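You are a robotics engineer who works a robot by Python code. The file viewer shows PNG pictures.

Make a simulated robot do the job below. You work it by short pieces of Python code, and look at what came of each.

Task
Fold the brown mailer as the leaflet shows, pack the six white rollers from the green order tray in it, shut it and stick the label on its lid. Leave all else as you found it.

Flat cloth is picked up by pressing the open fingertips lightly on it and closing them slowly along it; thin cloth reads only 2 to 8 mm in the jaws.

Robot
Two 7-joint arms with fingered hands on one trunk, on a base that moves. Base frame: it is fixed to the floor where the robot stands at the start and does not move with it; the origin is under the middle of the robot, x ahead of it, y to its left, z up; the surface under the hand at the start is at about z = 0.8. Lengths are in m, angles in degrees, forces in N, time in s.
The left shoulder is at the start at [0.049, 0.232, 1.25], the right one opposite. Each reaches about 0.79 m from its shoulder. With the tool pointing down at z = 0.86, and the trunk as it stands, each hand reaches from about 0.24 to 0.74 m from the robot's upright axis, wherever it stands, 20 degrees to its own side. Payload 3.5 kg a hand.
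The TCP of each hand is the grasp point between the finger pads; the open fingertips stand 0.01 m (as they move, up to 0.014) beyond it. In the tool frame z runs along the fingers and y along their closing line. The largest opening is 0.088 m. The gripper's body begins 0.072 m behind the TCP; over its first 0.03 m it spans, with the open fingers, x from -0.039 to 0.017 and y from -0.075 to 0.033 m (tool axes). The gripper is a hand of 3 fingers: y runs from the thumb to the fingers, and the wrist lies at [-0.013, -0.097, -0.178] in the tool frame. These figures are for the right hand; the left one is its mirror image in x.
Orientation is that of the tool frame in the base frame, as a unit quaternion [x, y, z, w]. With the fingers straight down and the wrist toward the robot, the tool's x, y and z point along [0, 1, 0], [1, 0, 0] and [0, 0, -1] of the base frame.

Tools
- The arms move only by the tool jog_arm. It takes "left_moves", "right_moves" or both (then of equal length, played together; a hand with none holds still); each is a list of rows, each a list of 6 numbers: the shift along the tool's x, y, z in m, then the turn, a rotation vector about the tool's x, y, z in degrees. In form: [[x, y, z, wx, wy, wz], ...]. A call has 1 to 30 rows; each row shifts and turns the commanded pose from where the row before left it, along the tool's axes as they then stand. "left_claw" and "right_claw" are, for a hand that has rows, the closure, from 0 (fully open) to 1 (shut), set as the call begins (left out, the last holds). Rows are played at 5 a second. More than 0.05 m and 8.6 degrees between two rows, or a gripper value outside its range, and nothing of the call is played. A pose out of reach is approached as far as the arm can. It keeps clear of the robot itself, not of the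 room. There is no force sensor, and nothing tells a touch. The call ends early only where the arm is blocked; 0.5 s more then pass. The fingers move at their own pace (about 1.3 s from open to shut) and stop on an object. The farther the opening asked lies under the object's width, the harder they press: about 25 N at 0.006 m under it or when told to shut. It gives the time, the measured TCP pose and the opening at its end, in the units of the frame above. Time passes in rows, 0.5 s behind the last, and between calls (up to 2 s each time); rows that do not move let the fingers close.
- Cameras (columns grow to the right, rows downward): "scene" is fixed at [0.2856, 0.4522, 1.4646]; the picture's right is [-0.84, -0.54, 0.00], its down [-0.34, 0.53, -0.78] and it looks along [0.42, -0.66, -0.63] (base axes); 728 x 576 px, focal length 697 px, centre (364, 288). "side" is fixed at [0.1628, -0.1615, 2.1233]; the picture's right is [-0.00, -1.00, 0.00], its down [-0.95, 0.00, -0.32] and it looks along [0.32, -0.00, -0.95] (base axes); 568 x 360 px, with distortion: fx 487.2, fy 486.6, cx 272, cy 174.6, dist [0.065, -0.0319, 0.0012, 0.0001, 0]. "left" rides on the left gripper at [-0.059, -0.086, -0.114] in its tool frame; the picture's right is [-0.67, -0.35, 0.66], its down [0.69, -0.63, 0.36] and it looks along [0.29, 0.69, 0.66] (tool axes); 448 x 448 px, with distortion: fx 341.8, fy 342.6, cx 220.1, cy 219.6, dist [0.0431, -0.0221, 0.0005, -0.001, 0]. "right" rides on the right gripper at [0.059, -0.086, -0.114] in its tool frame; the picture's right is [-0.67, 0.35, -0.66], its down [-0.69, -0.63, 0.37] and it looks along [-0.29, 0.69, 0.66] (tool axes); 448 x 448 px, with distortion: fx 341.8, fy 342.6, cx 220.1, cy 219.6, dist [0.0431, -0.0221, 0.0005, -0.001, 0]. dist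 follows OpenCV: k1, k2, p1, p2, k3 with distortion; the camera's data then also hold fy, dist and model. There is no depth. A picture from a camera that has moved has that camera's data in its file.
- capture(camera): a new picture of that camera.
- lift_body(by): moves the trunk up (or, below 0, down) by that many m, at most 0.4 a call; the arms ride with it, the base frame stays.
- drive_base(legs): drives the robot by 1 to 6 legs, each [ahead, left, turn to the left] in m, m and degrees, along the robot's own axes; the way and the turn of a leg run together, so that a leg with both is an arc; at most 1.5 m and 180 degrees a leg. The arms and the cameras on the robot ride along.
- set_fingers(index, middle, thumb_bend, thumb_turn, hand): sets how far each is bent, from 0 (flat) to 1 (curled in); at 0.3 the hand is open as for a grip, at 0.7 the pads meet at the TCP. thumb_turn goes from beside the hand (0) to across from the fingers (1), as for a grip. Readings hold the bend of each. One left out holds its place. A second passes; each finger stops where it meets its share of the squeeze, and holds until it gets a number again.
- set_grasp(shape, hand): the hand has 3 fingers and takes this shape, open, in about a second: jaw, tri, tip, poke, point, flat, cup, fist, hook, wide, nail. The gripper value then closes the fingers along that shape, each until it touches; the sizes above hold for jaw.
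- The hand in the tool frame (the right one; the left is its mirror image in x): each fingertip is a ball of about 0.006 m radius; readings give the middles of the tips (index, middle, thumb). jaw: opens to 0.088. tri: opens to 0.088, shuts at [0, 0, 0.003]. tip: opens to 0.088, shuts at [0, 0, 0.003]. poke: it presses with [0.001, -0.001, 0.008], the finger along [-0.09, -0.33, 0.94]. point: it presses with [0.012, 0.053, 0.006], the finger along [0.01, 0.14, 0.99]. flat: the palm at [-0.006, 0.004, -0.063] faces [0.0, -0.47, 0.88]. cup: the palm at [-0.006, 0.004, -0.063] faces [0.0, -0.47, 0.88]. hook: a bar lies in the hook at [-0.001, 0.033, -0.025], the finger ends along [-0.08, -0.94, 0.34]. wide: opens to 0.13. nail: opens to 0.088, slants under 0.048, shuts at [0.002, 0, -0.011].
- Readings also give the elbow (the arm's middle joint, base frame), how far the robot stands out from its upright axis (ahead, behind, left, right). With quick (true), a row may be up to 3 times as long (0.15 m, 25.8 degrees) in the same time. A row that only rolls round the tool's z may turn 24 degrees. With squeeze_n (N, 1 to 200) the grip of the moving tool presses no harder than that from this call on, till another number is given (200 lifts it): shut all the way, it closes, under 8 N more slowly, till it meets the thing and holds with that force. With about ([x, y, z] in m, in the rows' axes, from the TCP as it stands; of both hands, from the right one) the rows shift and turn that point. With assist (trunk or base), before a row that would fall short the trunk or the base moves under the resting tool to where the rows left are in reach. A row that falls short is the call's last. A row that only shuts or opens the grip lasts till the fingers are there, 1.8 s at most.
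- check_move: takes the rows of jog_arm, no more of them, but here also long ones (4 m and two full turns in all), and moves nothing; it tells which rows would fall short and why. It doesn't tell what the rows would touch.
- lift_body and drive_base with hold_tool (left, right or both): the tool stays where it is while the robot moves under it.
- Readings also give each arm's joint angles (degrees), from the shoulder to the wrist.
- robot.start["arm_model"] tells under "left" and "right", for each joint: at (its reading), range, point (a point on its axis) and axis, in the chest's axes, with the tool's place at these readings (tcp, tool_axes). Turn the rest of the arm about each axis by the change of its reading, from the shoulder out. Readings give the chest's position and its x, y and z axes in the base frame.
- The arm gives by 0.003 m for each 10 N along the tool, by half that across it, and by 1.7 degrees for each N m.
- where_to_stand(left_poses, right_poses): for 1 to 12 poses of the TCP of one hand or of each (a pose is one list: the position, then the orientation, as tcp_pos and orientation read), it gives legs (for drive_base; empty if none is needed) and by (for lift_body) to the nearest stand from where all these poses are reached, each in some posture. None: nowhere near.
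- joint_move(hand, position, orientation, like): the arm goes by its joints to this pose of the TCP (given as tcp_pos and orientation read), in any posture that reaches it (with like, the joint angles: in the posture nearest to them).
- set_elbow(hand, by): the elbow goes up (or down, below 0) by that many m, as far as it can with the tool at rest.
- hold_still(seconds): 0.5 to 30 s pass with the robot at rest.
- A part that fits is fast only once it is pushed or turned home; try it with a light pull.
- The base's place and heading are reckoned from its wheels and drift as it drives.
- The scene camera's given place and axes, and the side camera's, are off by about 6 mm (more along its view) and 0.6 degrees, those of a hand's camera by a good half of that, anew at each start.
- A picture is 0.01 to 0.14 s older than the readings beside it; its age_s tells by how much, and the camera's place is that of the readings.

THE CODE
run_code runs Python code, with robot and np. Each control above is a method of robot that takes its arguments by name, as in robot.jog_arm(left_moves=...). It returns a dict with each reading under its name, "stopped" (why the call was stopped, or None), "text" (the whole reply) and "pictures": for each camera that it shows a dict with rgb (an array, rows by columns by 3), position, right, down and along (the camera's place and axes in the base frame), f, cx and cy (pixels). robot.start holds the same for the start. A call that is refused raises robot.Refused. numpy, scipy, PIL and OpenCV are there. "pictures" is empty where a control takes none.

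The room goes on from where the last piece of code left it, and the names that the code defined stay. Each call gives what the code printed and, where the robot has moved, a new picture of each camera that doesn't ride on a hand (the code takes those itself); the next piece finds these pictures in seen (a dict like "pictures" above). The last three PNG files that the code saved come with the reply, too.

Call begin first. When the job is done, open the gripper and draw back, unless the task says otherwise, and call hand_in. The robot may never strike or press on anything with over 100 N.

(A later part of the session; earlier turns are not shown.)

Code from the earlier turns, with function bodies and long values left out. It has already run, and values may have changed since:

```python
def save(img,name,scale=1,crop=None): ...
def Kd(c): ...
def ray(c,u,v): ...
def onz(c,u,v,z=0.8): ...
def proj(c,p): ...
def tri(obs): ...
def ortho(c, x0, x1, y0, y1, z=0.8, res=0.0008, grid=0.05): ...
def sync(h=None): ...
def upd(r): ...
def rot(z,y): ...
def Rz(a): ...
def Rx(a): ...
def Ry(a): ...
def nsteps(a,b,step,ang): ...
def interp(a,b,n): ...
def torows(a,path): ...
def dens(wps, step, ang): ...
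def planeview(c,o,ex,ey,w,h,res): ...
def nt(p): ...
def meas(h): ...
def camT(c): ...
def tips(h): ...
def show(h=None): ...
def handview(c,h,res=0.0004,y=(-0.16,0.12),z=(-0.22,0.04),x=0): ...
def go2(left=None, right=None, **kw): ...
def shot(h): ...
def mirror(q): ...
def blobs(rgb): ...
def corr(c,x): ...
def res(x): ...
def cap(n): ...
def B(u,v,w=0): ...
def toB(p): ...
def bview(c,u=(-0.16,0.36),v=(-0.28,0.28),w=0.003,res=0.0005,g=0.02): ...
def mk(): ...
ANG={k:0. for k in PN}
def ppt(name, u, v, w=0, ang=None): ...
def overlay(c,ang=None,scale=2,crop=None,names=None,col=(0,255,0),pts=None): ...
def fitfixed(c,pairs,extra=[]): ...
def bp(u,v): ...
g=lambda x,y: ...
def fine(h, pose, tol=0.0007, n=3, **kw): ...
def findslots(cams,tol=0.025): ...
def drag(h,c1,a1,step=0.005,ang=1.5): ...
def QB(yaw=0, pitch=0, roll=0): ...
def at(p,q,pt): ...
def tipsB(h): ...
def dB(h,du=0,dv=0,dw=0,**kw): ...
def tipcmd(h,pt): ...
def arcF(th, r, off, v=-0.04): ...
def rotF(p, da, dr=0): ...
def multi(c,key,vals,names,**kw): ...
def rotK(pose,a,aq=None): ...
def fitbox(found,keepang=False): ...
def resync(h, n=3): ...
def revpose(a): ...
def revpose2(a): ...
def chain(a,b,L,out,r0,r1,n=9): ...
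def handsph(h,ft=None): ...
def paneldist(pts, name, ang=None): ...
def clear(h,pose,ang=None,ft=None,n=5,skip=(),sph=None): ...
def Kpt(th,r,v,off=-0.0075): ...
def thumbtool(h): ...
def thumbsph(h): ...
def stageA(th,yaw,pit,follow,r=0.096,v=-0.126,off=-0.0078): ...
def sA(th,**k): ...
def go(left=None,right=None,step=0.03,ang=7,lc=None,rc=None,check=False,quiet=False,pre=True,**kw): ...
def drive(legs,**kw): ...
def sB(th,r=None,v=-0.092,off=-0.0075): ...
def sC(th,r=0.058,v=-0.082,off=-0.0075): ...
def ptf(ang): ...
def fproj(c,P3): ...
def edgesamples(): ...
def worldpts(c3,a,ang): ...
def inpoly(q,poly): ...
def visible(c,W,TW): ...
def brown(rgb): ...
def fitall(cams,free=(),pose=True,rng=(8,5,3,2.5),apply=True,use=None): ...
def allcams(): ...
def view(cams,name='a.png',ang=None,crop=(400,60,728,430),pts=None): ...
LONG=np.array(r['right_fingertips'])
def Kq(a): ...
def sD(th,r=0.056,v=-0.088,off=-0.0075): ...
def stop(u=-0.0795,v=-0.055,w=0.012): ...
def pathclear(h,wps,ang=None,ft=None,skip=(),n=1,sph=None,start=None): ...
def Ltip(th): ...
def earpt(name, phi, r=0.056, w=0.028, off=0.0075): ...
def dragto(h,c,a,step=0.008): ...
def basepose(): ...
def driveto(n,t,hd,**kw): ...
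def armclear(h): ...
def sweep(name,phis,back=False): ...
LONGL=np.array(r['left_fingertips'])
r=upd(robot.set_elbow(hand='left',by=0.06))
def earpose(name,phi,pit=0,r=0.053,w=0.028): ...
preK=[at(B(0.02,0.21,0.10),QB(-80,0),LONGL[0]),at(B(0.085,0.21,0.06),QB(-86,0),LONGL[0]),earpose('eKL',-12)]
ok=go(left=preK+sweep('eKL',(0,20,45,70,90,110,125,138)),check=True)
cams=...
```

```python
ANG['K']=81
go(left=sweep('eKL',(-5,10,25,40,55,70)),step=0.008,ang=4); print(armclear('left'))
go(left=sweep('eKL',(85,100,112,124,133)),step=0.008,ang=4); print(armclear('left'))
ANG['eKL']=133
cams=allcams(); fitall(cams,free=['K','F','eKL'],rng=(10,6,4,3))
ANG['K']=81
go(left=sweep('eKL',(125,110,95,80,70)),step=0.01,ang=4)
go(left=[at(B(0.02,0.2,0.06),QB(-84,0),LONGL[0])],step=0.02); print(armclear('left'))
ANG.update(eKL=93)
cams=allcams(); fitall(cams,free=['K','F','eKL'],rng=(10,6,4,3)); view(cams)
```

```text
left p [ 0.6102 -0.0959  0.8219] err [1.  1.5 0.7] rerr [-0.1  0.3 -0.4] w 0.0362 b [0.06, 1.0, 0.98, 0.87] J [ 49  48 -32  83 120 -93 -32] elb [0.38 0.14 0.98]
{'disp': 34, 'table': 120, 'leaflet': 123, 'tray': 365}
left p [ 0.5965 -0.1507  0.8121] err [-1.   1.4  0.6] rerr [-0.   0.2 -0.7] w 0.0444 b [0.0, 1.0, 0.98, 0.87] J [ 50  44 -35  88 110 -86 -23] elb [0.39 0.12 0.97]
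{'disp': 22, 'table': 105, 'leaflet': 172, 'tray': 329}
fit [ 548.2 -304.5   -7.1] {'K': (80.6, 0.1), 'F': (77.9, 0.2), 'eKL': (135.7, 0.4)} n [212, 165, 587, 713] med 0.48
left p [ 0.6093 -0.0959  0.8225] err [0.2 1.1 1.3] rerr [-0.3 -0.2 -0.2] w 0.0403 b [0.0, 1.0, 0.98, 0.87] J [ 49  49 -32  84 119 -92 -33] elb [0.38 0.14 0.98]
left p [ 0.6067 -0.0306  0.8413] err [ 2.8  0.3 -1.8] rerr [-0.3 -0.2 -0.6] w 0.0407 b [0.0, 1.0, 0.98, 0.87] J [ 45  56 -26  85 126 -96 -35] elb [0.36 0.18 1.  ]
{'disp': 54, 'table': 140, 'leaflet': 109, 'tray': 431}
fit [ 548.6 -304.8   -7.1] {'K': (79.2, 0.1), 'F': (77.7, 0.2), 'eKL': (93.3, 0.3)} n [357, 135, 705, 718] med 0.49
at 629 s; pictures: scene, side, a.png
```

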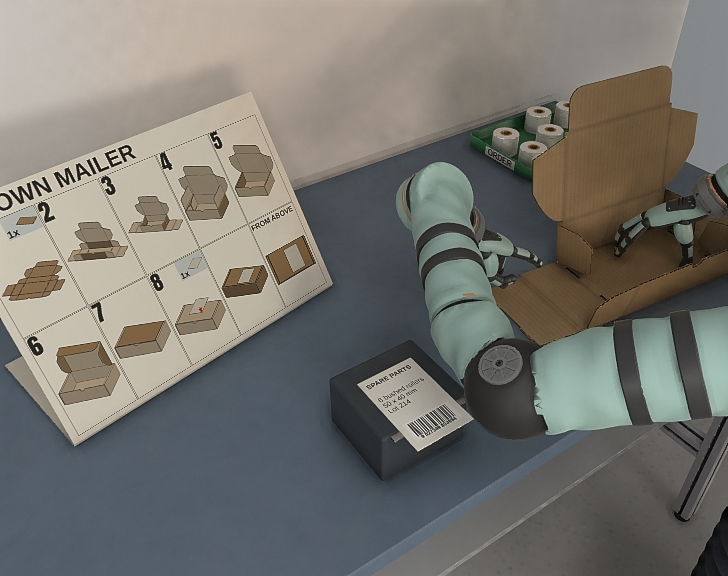

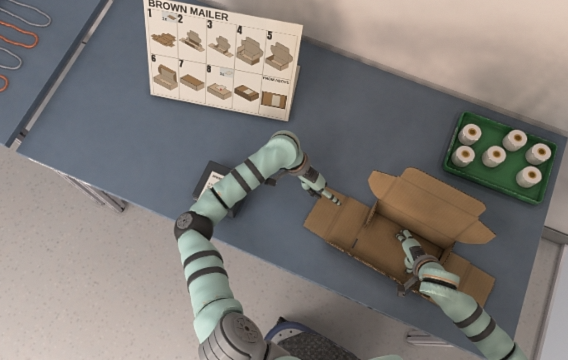

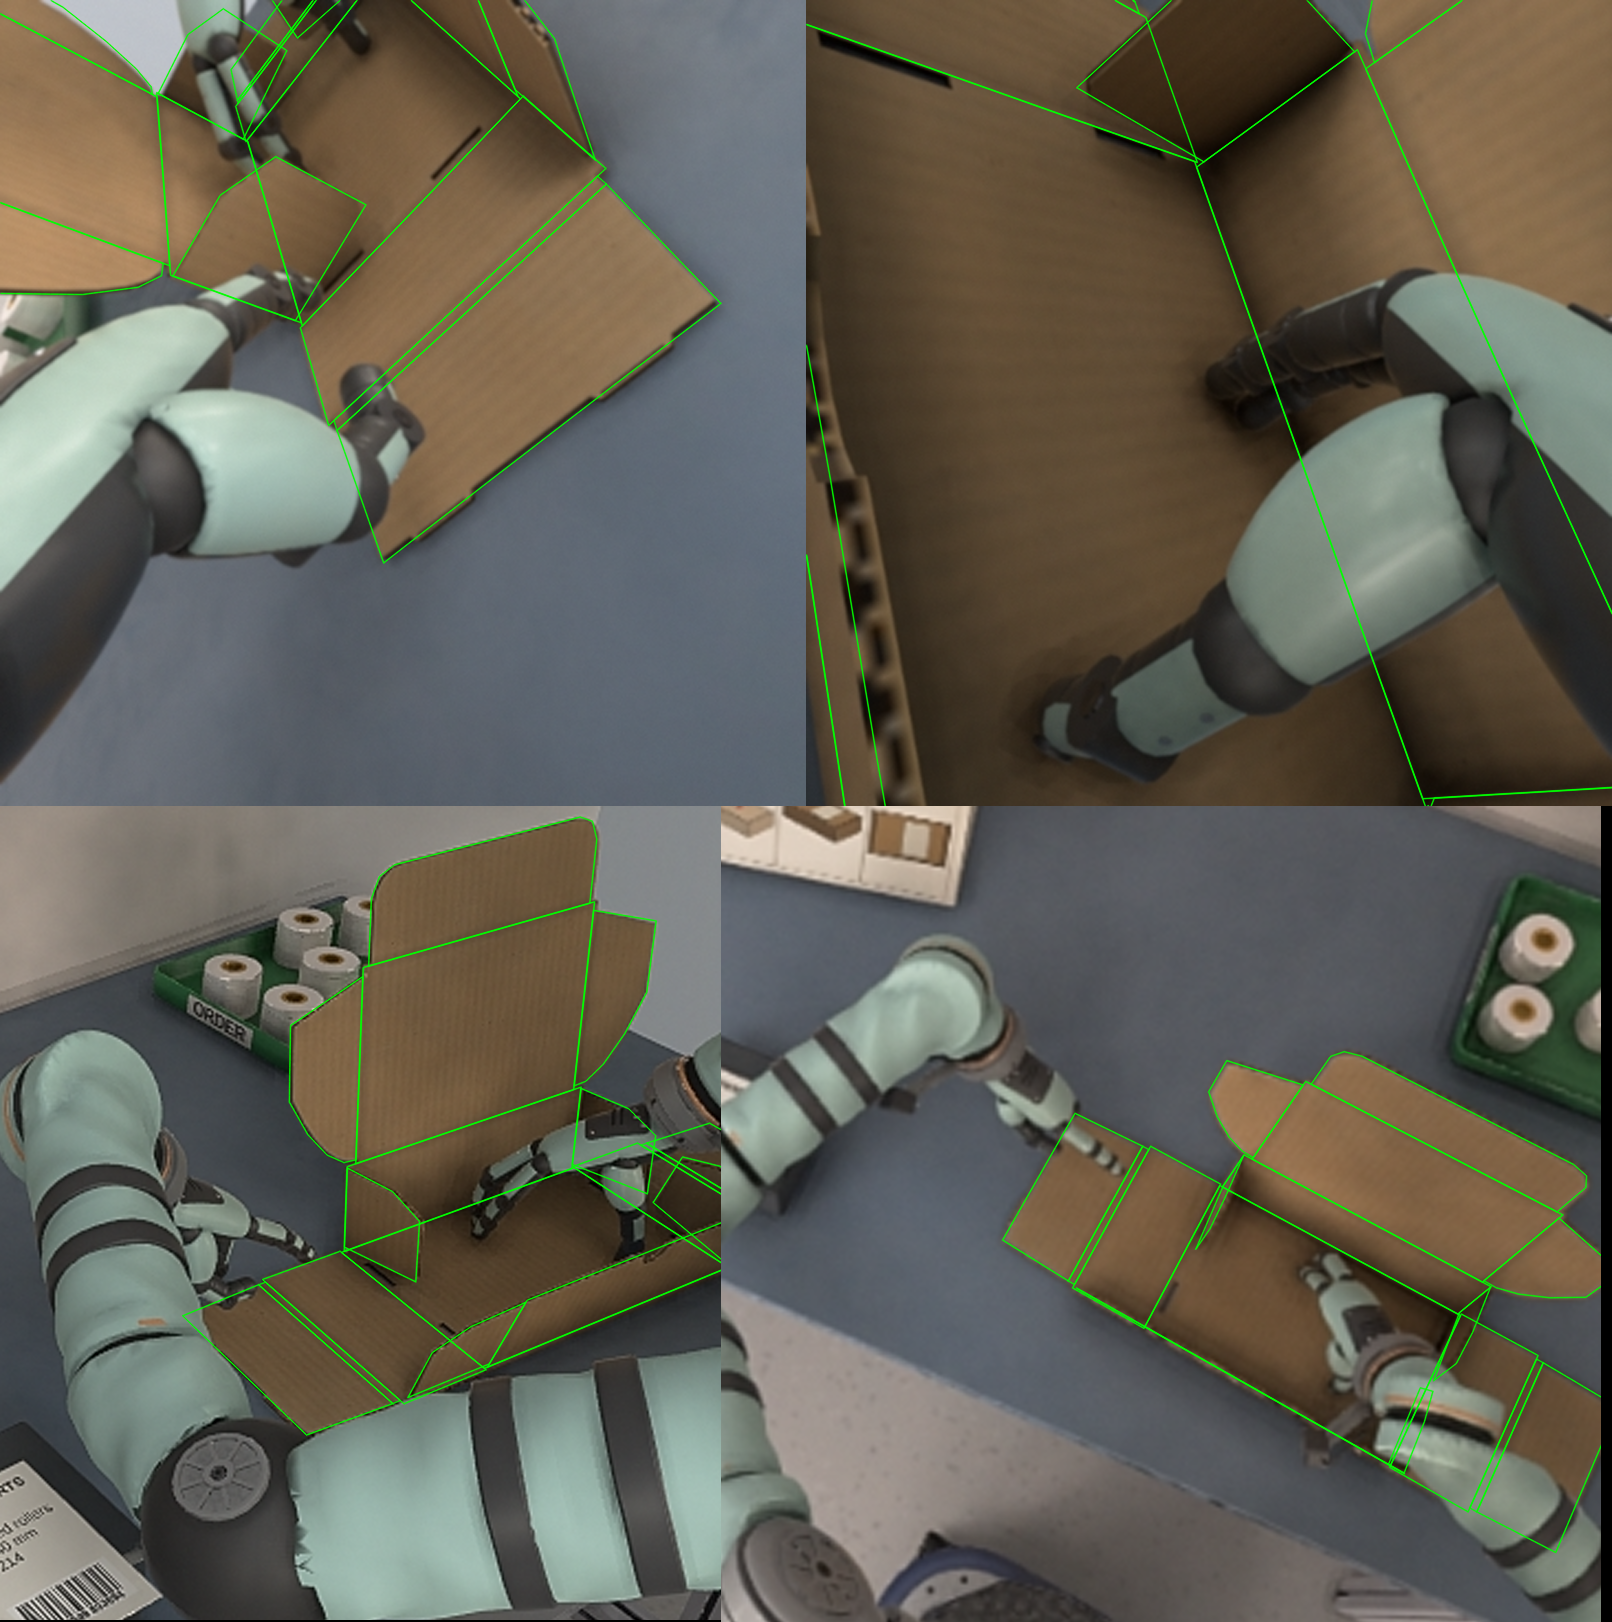

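```python
r=upd(robot.set_elbow(hand='left',by=0.03))
ANG['F']=80
preF=[at(B(-0.04,0.215,0.09),QB(-76,0),LONGL[0]),at(B(-0.105,0.20,0.07),QB(-70,0),LONGL[0]),earpose('eFL',-14)]
print(pathclear('left',preF,n=2))
for phi in (0,20,45,70,90,110,125,135): print(phi,clear('left',sweep('eFL',[phi])[0],ang={'eFL':phi},n=2))
assert go(left=preF+sweep('eFL',(0,20,45,70,90,110,125,138)),check=True)
for p in preF: go(left=p,step=0.02); print(armclear('left'))
resync('left')
ANG['F']=82
go(left=sweep('eFL',(-5,10,25,40,55,70)),step=0.008,ang=4); print(armclear('left'))
ANG['eFL']=68;ANG['F']=86
cams=allcams(); fitall(cams,free=['K','F','eFL'],rng=(10,6,4,3)); view(cams)
```

```text
[[(60.7, 'eFL', 'index'), (85.3, 'iL', 'index')], [(30.0, 'eFL', 'index'), (72.1, 'table', 'index')], [(12.0, 'eFL', 'index'), (23.7, 'table', 'index')]]
0 [(-0.6, 'eFL', 'index'), (28.9, 'oL', 'index')]
20 [(-1.7, 'eFL', 'index'), (29.9, 'oL', 'index')]
45 [(-2.7, 'eFL', 'index'), (33.2, 'oL', 'index')]
70 [(-3.1, 'eFL', 'index'), (34.1, 'oL', 'index')]
90 [(-3.2, 'eFL', 'index'), (27.3, 'eKL', 'index')]
110 [(-3.0, 'eFL', 'index'), (27.6, 'eKL', 'index')]
125 [(-2.6, 'eFL', 'index'), (26.2, 'floor', 'index')]
135 [(-2.3, 'eFL', 'index'), (23.9, 'floor', 'index')]
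17 rows: every row is in reach
left p [ 0.539  -0.0075  0.8738] err [3.5 0.6 0.7] rerr [ 0.1  0.3 -0.2] w 0.0407 b [0.0, 1.0, 0.98, 0.87] J [ 36  77 -29 107 128 -76 -30] elb [0.3  0.25 1.06]
{'disp': 111, 'table': 201, 'leaflet': 188, 'tray': 498}
left p [ 0.461  -0.013   0.8536] err [0.1 2.4 0.5] rerr [-0.2  0.2 -0.3] w 0.0407 b [0.0, 1.0, 0.98, 0.87] J [ 18  86 -22 125 116 -57 -25] elb [0.24 0.28 1.09]
{'disp': 98, 'table': 181, 'leaflet': 276, 'tray': 537}
left p [ 0.4666 -0.0555  0.8097] err [1.8 1.  1. ] rerr [-0.3  0.4 -0.4] w 0.0407 b [0.0, 1.0, 0.98, 0.87] J [ 24  75 -32 124 102 -59 -16] elb [0.27 0.26 1.03]
{'disp': 61, 'table': 137, 'leaflet': 273, 'tray': 491}
left p [ 0.5366 -0.0881  0.8192] err [ 0.8  0.5 -1.2] rerr [-0.1 -0.   0.2] w 0.0452 b [0.0, 1.0, 0.98, 0.87] J [ 40  64 -38 108 109 -70 -19] elb [0.33 0.21 1.01]
{'disp': 59, 'table': 147, 'leaflet': 206, 'tray': 421}
fit [ 548.1 -304.3   -7.2] {'K': (79.0, 0.1), 'F': (86.1, 0.2), 'eFL': (72.9, 0.6)} n [332, 134, 595, 766] med 0.46
at 642 s; pictures: scene, side, a.png
```

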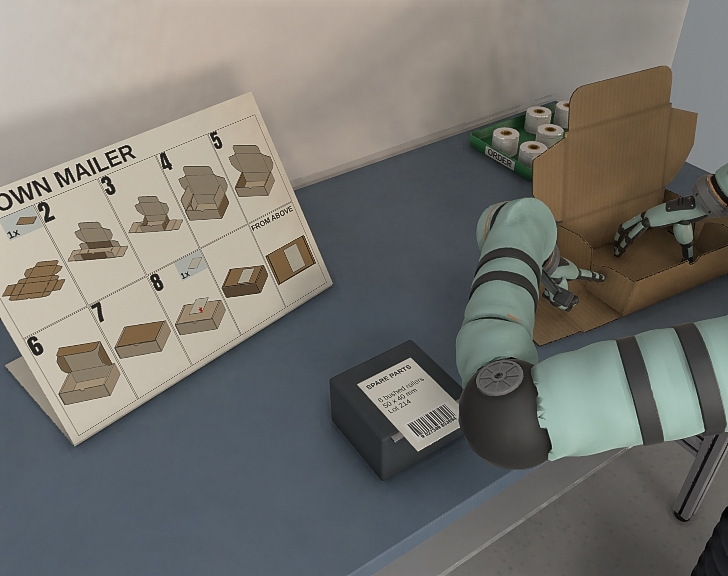

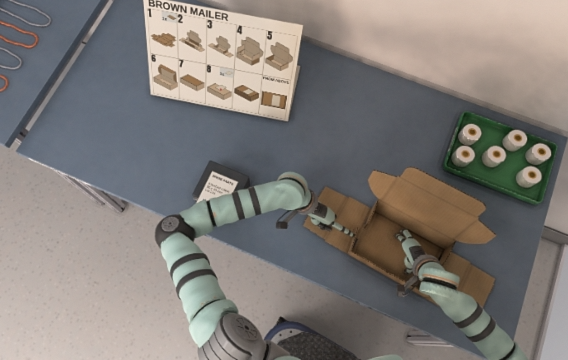

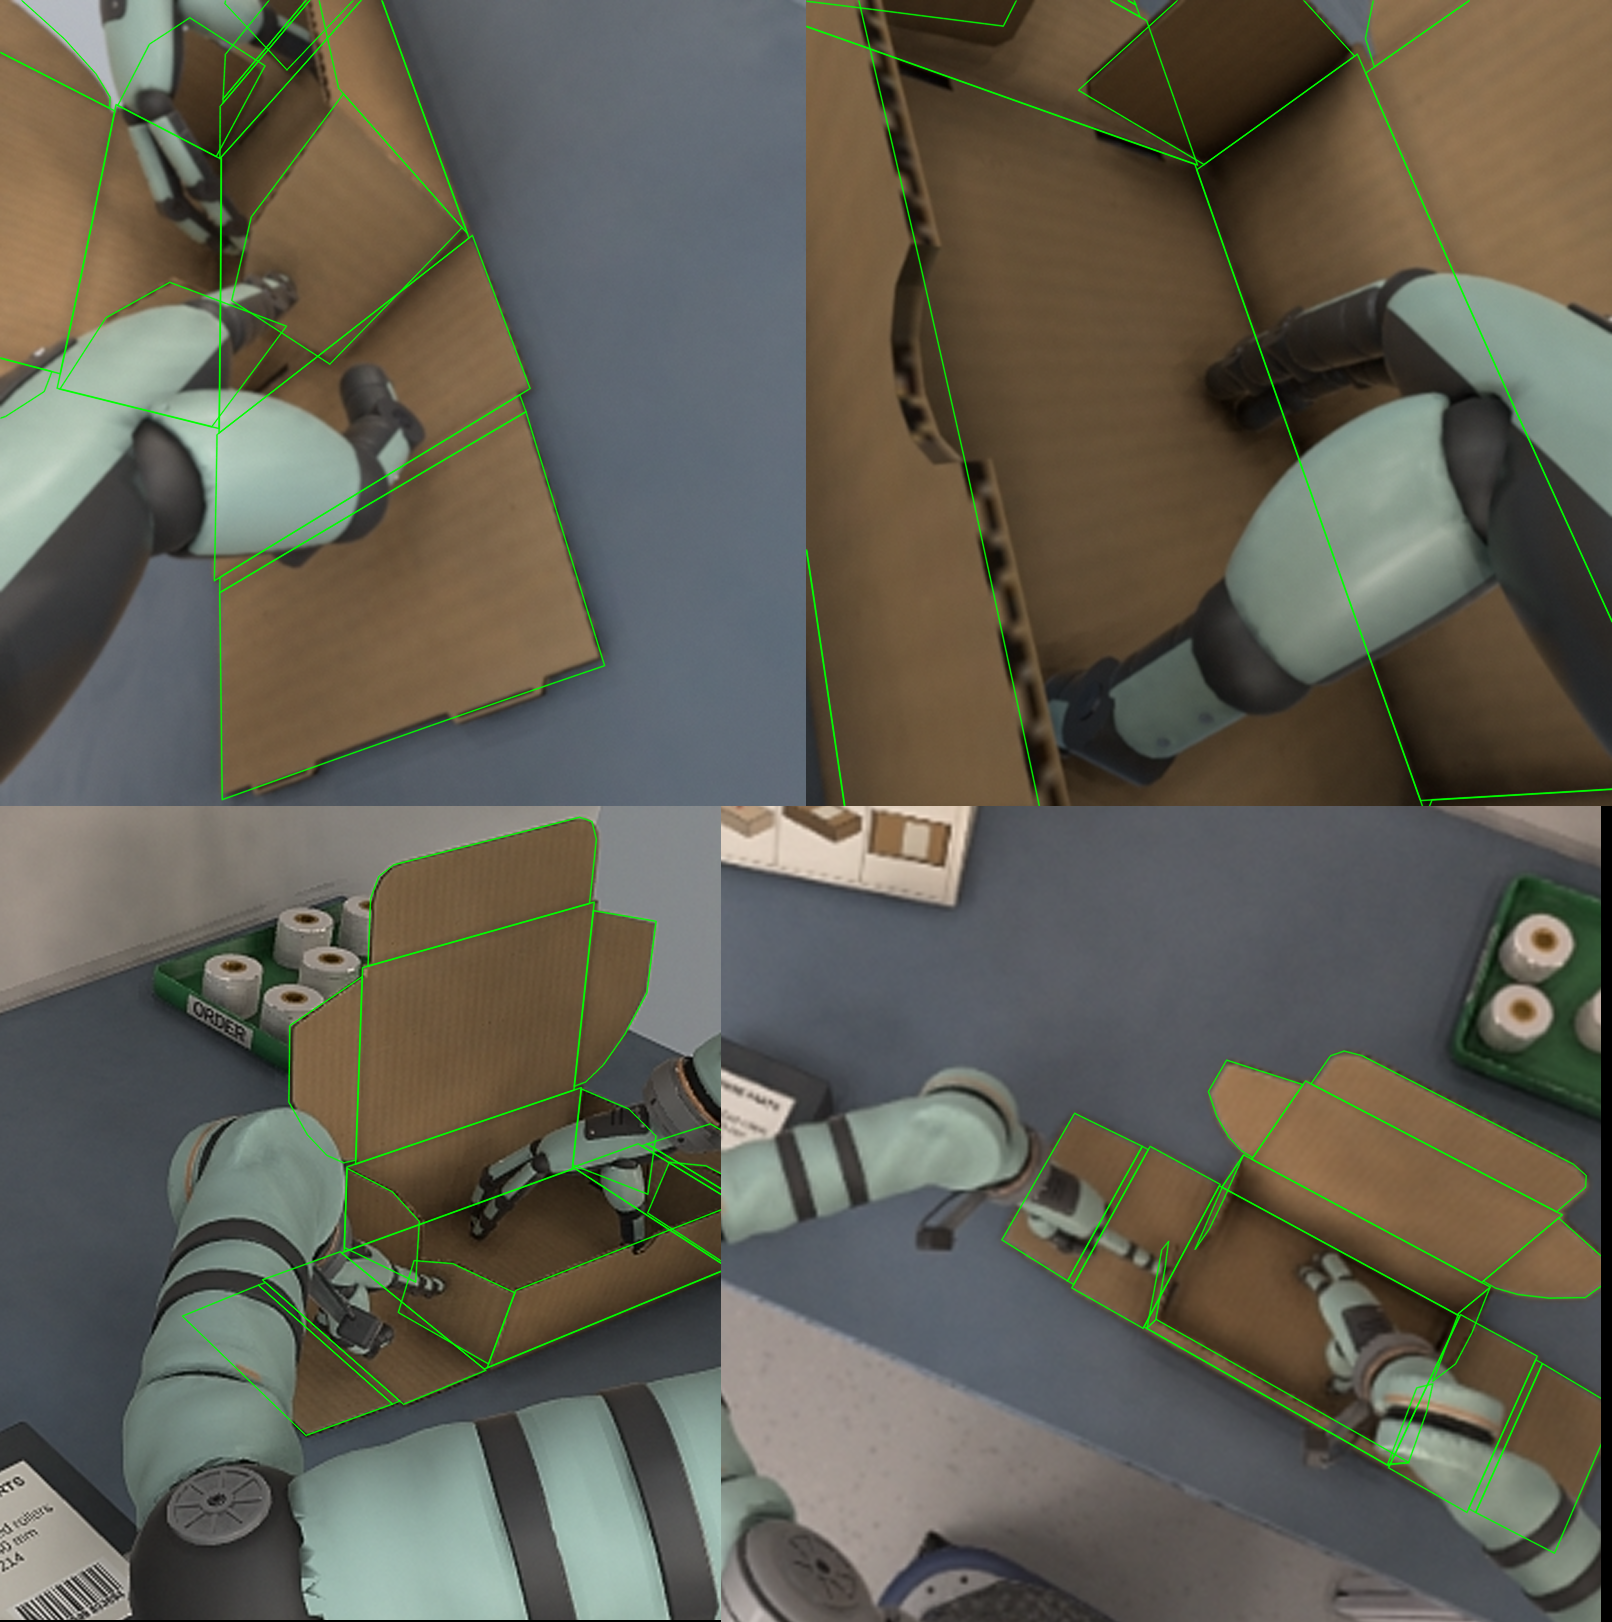

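```python
ANG['F']=85
go(left=sweep('eFL',(85,100,112,122,129)),step=0.008,ang=4); print(armclear('left'))
ANG['eFL']=133;ANG['F']=81
cams=allcams(); fitall(cams,free=['K','F','eFL'],rng=(10,6,4,3))
ANG['F']=85
go(left=sweep('eFL',(120,110,95,80,70)),step=0.01,ang=4)
go(left=[at(B(-0.02,0.2,0.06),QB(-80,0),LONGL[0])],step=0.02); print(armclear('left'))
ANG.update(eFL=93,F=80)
cams=allcams(); fitall(cams,free=['K','F','eKL','eFL'],rng=(10,6,4,3)); view(cams)
```

```text
left p [ 0.5425 -0.1399  0.8084] err [-1.3  1.8 -1. ] rerr [0.1 0.  0.1] w 0.0394 b [0.02, 1.0, 0.98, 0.87] J [ 48  55 -43 102 111 -75 -23] elb [0.37 0.17 0.99]
{'disp': 44, 'table': 132, 'leaflet': 207, 'tray': 364}
fit [ 548.4 -305.    -7.1] {'K': (79.1, 0.1), 'F': (80.9, 0.2), 'eFL': (134.3, 0.3)} n [315, 125, 531, 705] med 0.51
left p [ 0.5372 -0.0891  0.8184] err [-0.3 -0.1  0.3] rerr [ 0.1 -0.2  0.2] w 0.0408 b [0.0, 1.0, 0.98, 0.87] J [ 41  64 -38 108 109 -69 -19] elb [0.33 0.21 1.01]
left p [ 0.5584 -0.0262  0.839 ] err [-0.5 -0.4 -4.1] rerr [-0.   0.1  0.1] w 0.0408 b [0.0, 1.0, 0.98, 0.87] J [ 40  70 -34 100 125 -77 -34] elb [0.32 0.23 1.03]
{'disp': 79, 'table': 166, 'leaflet': 164, 'tray': 459}
fit [ 548.7 -304.2   -7.2] {'K': (79.2, 0.1), 'F': (79.6, 0.2), 'eKL': (93.6, 0.3), 'eFL': (90.8, 0.5)} n [351, 155, 673, 719] med 0.49
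at 652 s; pictures: scene, side, a.png
```

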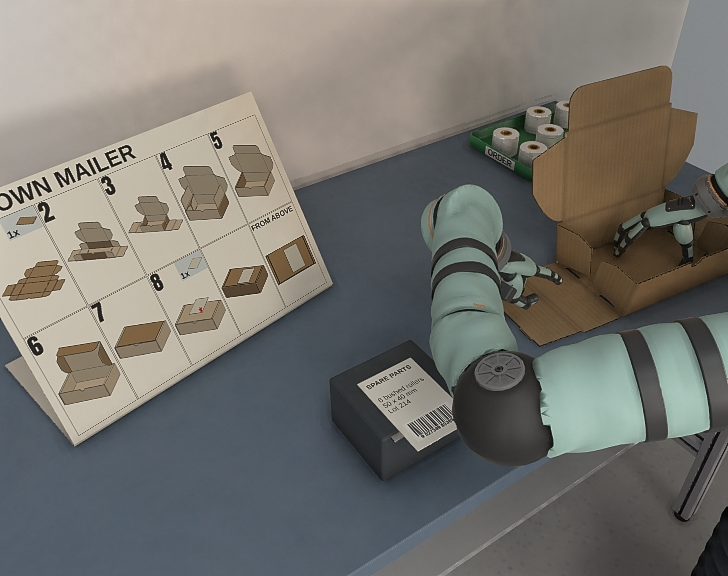

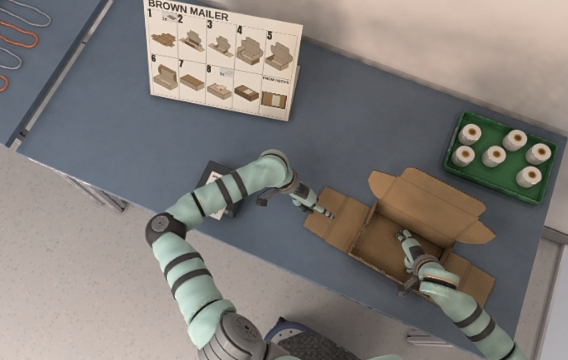

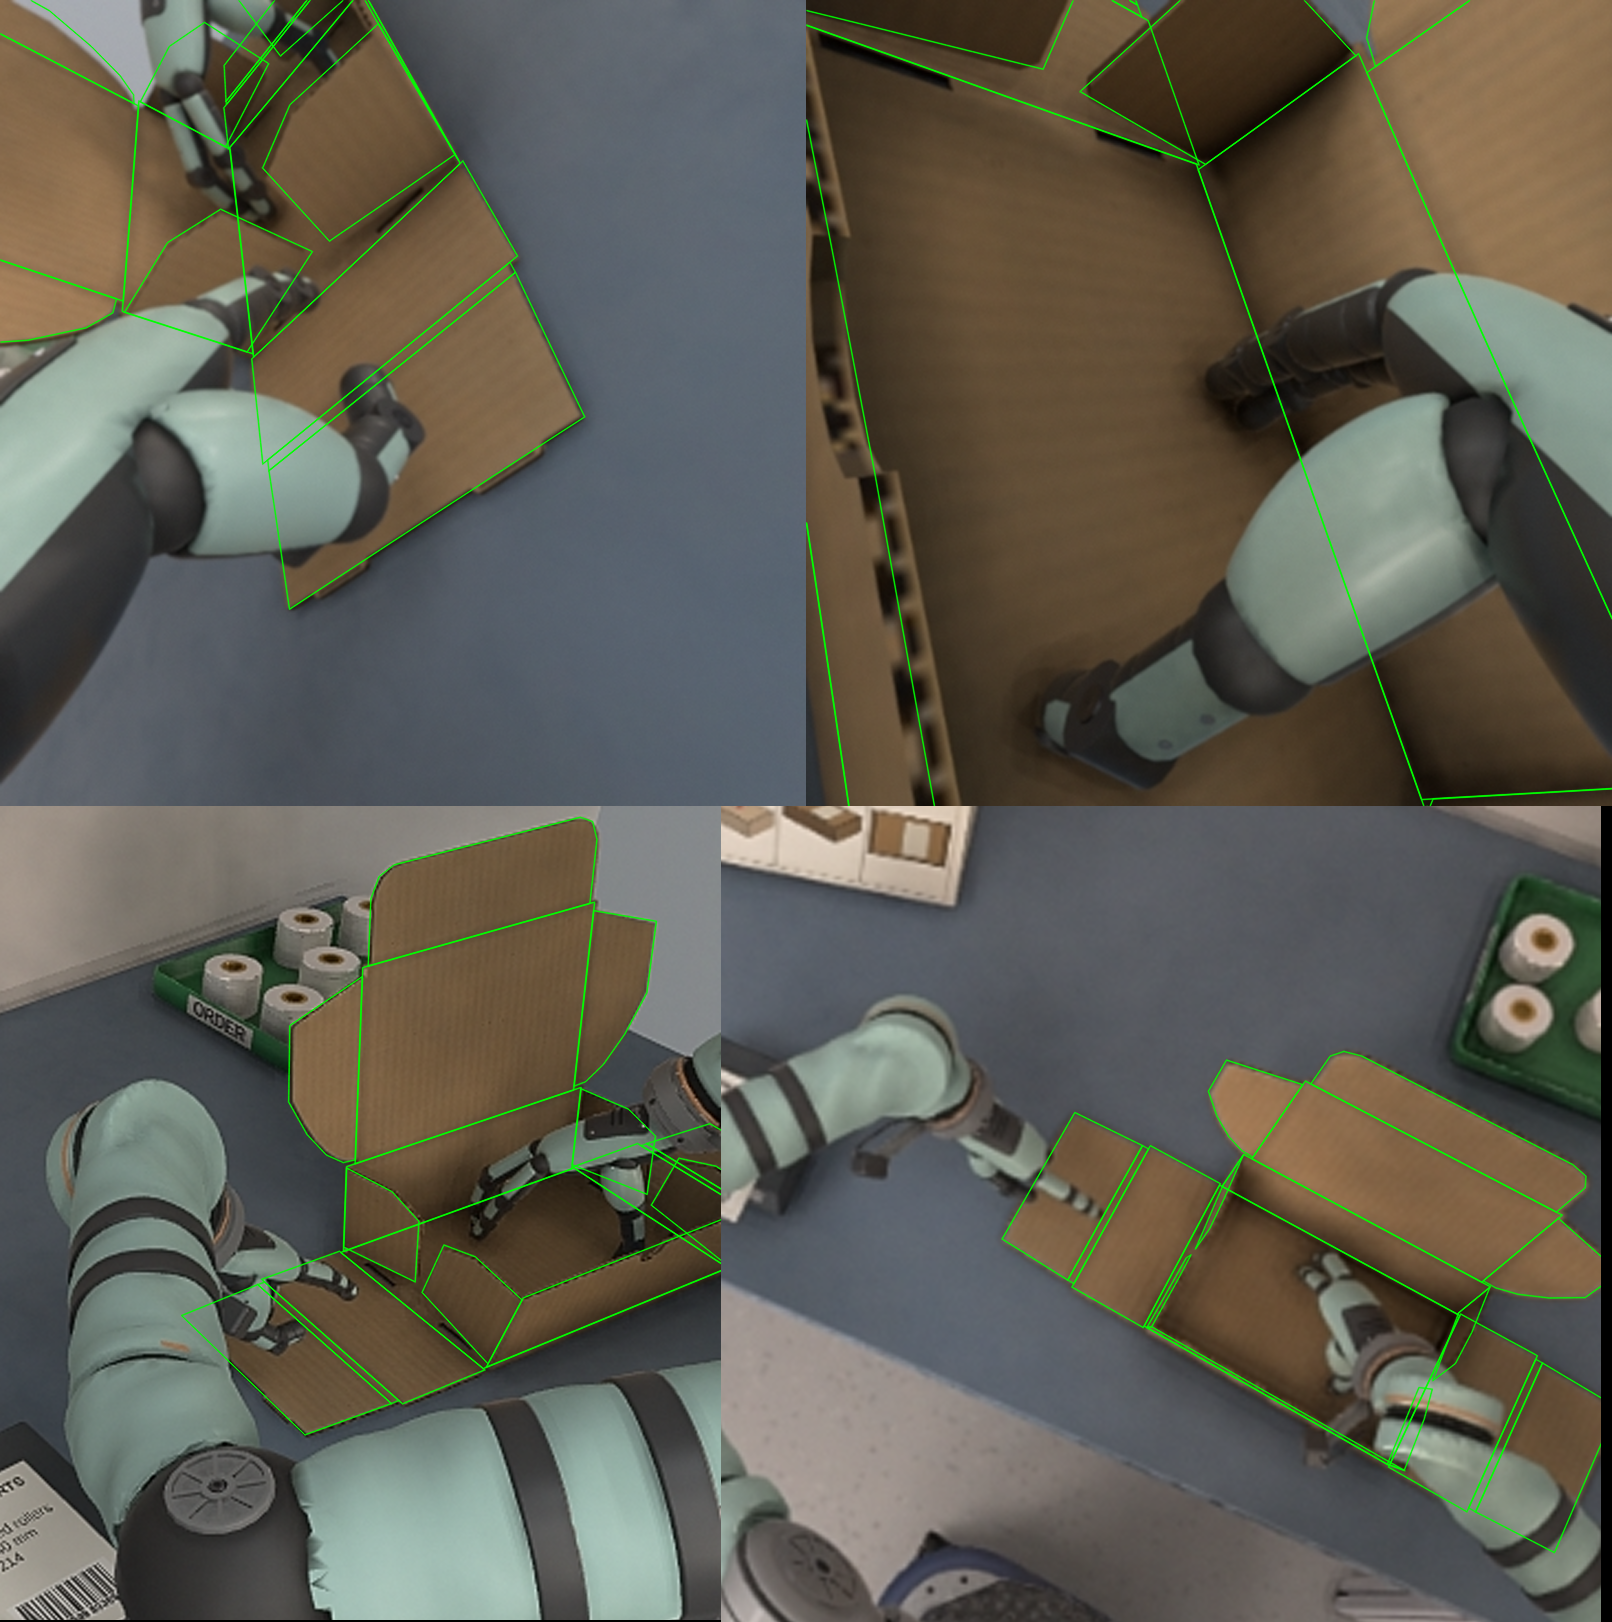

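```python
def sKL(th,v=0.098): return at(Kpt(th,0.052,v),QB(-92,4),LONGL[0])
pre=[at(B(0.06,0.19,0.06),QB(-86,2),LONGL[0]),at(B(0.103,0.15,0.052),QB(-90,4),LONGL[0]),sKL(68)]
print(pathclear('left',pre,n=2)); print([clear('left',sKL(t),ang={'K':t},n=3) for t in (80,93)])
assert go(left=pre+[sKL(95)],check=True)
go(left=pre,step=0.02); resync('left'); print(armclear('left'))
go(left=[sKL(t) for t in (78,85,90,94)],step=0.004)
ANG['K']=91
cams=allcams(); fitall(cams,free=['K','F','lid'],rng=(10,6,4,3))
go(left=[sKL(t) for t in (88,80,70)],step=0.004)
ANG['K']=86
cams=allcams(); fitall(cams,free=['K','F','lid'],rng=(10,6,4,3)); view(cams)
```

```text
[[(53.6, 'iL', 'thumb'), (54.7, 'dL', 'index')], [(24.3, 'dL', 'index'), (34.6, 'K', 'index')], [(1.6, 'dL', 'index'), (6.0, 'K', 'index')]]
[[(-7.4, 'dL', 'index'), (-2.4, 'K', 'index'), (-2.2, 'lid', 'index')], [(0.2, 'K', 'index'), (0.5, 'dL', 'index'), (0.6, 'lid', 'index')]]
9 rows: every row is in reach
left p [ 0.6812 -0.1479  0.8252] err [ 1.5 -2.6  0.6] rerr [ 0.1 -0.2  0.3] w 0.0408 b [0.0, 1.0, 0.98, 0.87] J [ 67  37 -42  52 128 -94 -49] elb [0.44 0.06 1.01]
{'disp': 80, 'table': 144, 'leaflet': 96, 'tray': 300}
left p [ 0.6569 -0.1399  0.8307] err [-0.5  2.6 -0.9] rerr [ 0.2  0.1 -0.1] w 0.0436 b [0.0, 1.0, 0.98, 0.87] J [ 63  42 -41  64 128 -92 -44] elb [0.43 0.09 1.01]
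fit [ 547.5 -303.9   -7.1] {'K': (91.9, 0.1), 'F': (81.6, 0.2), 'lid': (0.0, 0.2)} n [362, 123, 467, 723] med 0.41
left p [ 0.6765 -0.1452  0.8252] err [ 0.1 -0.8 -0.3] rerr [ 0.2  0.  -0.5] w 0.0401 b [0.01, 1.0, 0.98, 0.87] J [ 66  38 -41  54 128 -94 -49] elb [0.44 0.07 1.01]
fit [ 548.8 -304.7   -7.1] {'K': (89.2, 0.1), 'F': (80.9, 0.2), 'lid': (0.5, 0.2)} n [321, 134, 508, 695] med 0.42
at 664 s; pictures: scene, side, a.png
```

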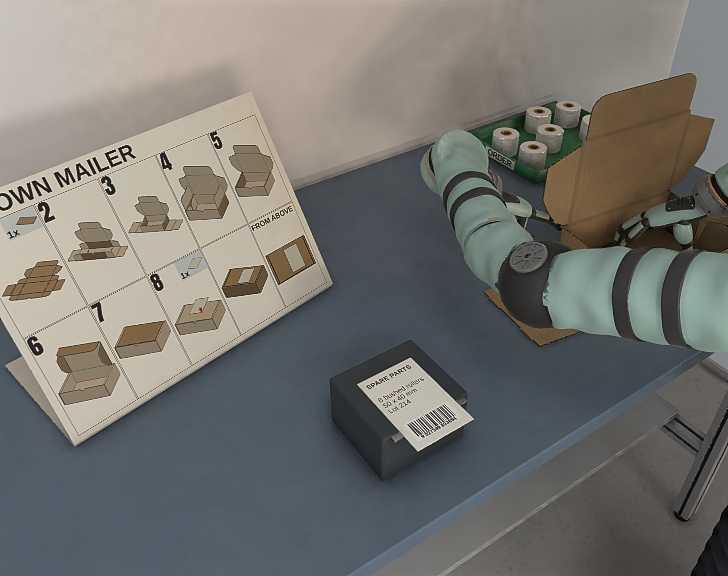

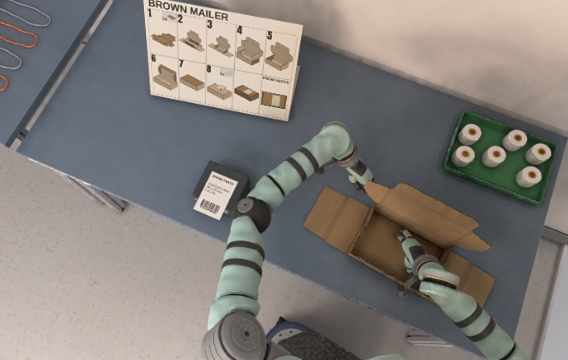

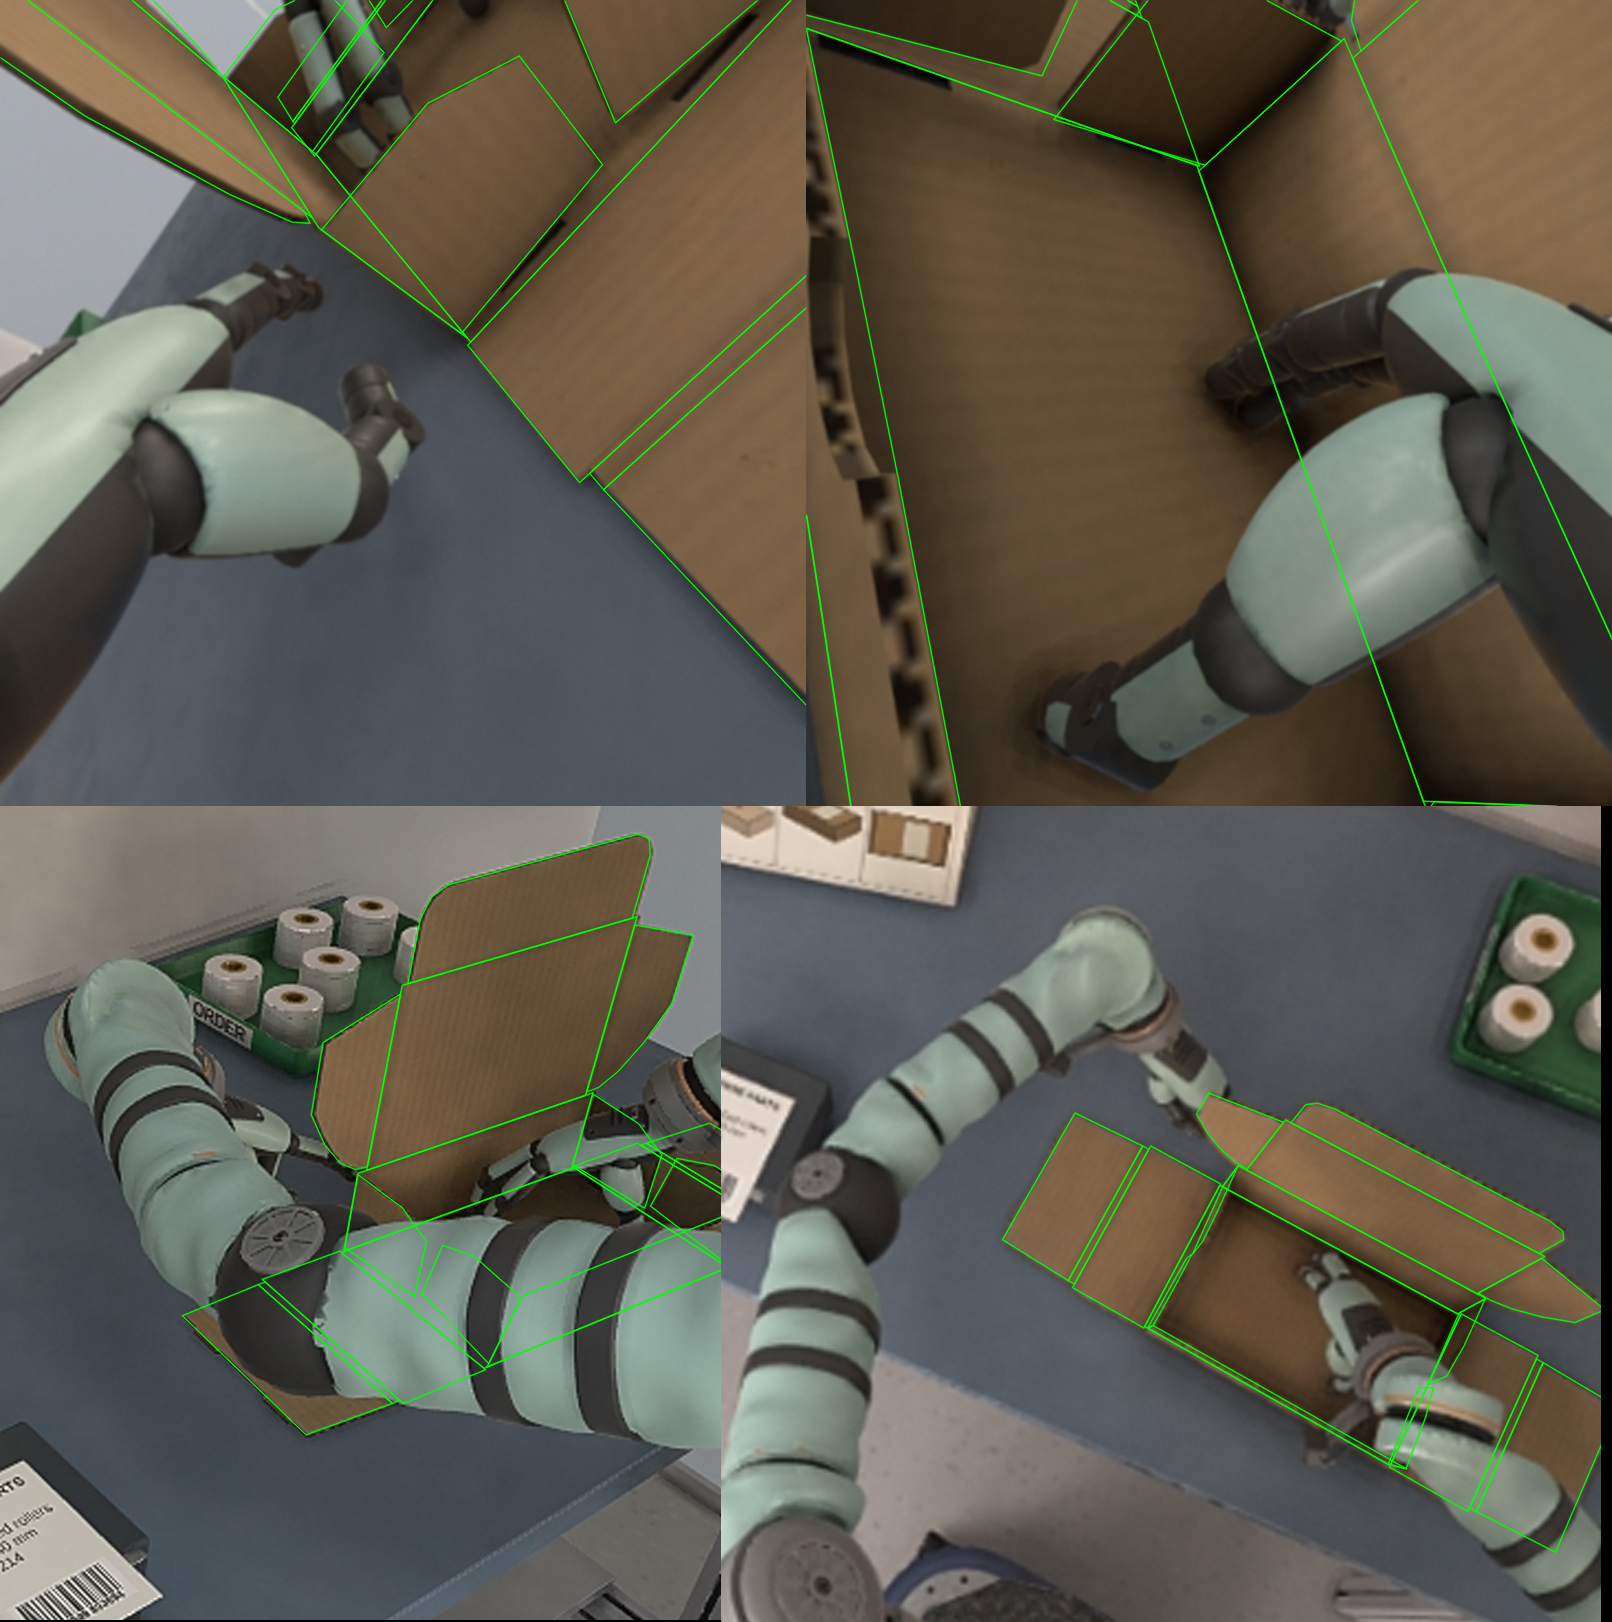

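```python
def sFL(th,v=0.09): return at(B(*ppt('F',-71.5-52,v*1000,-7.5,{'F':th})),QB(-55,0),LONGL[0])
pre=[at(B(0.10,0.19,0.06),QB(-88,2),LONGL[0]),at(B(0.0,0.19,0.085),QB(-78,0),LONGL[0]),at(B(-0.105,0.15,0.07),QB(-60,0),LONGL[0]),sFL(66)]
print(pathclear('left',pre,n=2)); print([clear('left',sFL(t),ang={'F':t},n=3) for t in (80,93)])
assert go(left=pre+[sFL(95)],check=True)
go(left=pre,step=0.02); resync('left'); print(armclear('left'))
go(left=[sFL(t) for t in (78,85,90,93)],step=0.004)
go(left=[sFL(t) for t in (88,80,66)],step=0.005)
ANG['F']=87
cams=allcams(); fitall(cams,free=['K','F','lid','eFL','eKL'],rng=(10,6,4,3)); view(cams)
```

```text
[[(15.3, 'dL', 'index'), (16.1, 'K', 'index')], [(44.5, 'dL', 'index'), (64.3, 'iL', 'thumb')], [(36.9, 'F', 'index'), (37.3, 'eFL', 'index')], [(11.7, 'F', 'index'), (19.3, 'eFL', 'index')]]
[[(-1.5, 'F', 'index'), (11.2, 'eFL', 'index'), (48.8, 'floor', 'index')], [(-0.6, 'F', 'index'), (13.5, 'eFL', 'index'), (49.2, 'floor', 'index')]]
17 rows: every row is in reach
left p [ 0.4333 -0.1306  0.8288] err [ 0.1 -0.8 -0.3] rerr [ 0.2 -0.2 -0.2] w 0.0401 b [0.01, 1.0, 0.98, 0.87] J [ 31  66 -40 138  72 -68  33] elb [0.29 0.23 1.  ]
{'disp': 83, 'table': 153, 'leaflet': 352, 'tray': 489}
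left p [ 0.4561 -0.1312  0.8371] err [-0.1  1.5  0.2] rerr [-0.1 -0.2 -0.4] w 0.038 b [0.02, 1.0, 0.98, 0.87] J [ 35  66 -40 134  77 -68  30] elb [0.31 0.22 1.01]
left p [ 0.4324 -0.1298  0.8293] err [-0.8  0.   0.2] rerr [ 0.  -0.1  0.2] w 0.0413 b [0.0, 1.0, 0.98, 0.87] J [ 31  67 -40 139  72 -68  33] elb [0.3  0.23 1.  ]
fit [ 548.5 -304.2   -7.4] {'K': (88.7, 0.2), 'F': (88.3, 0.2), 'lid': (0.9, 0.2), 'eFL': (93.1, 0.5), 'eKL': (94.0, 0.4)} n [197, 122, 580, 734] med 0.4
at 677 s; pictures: scene, side, a.png
```

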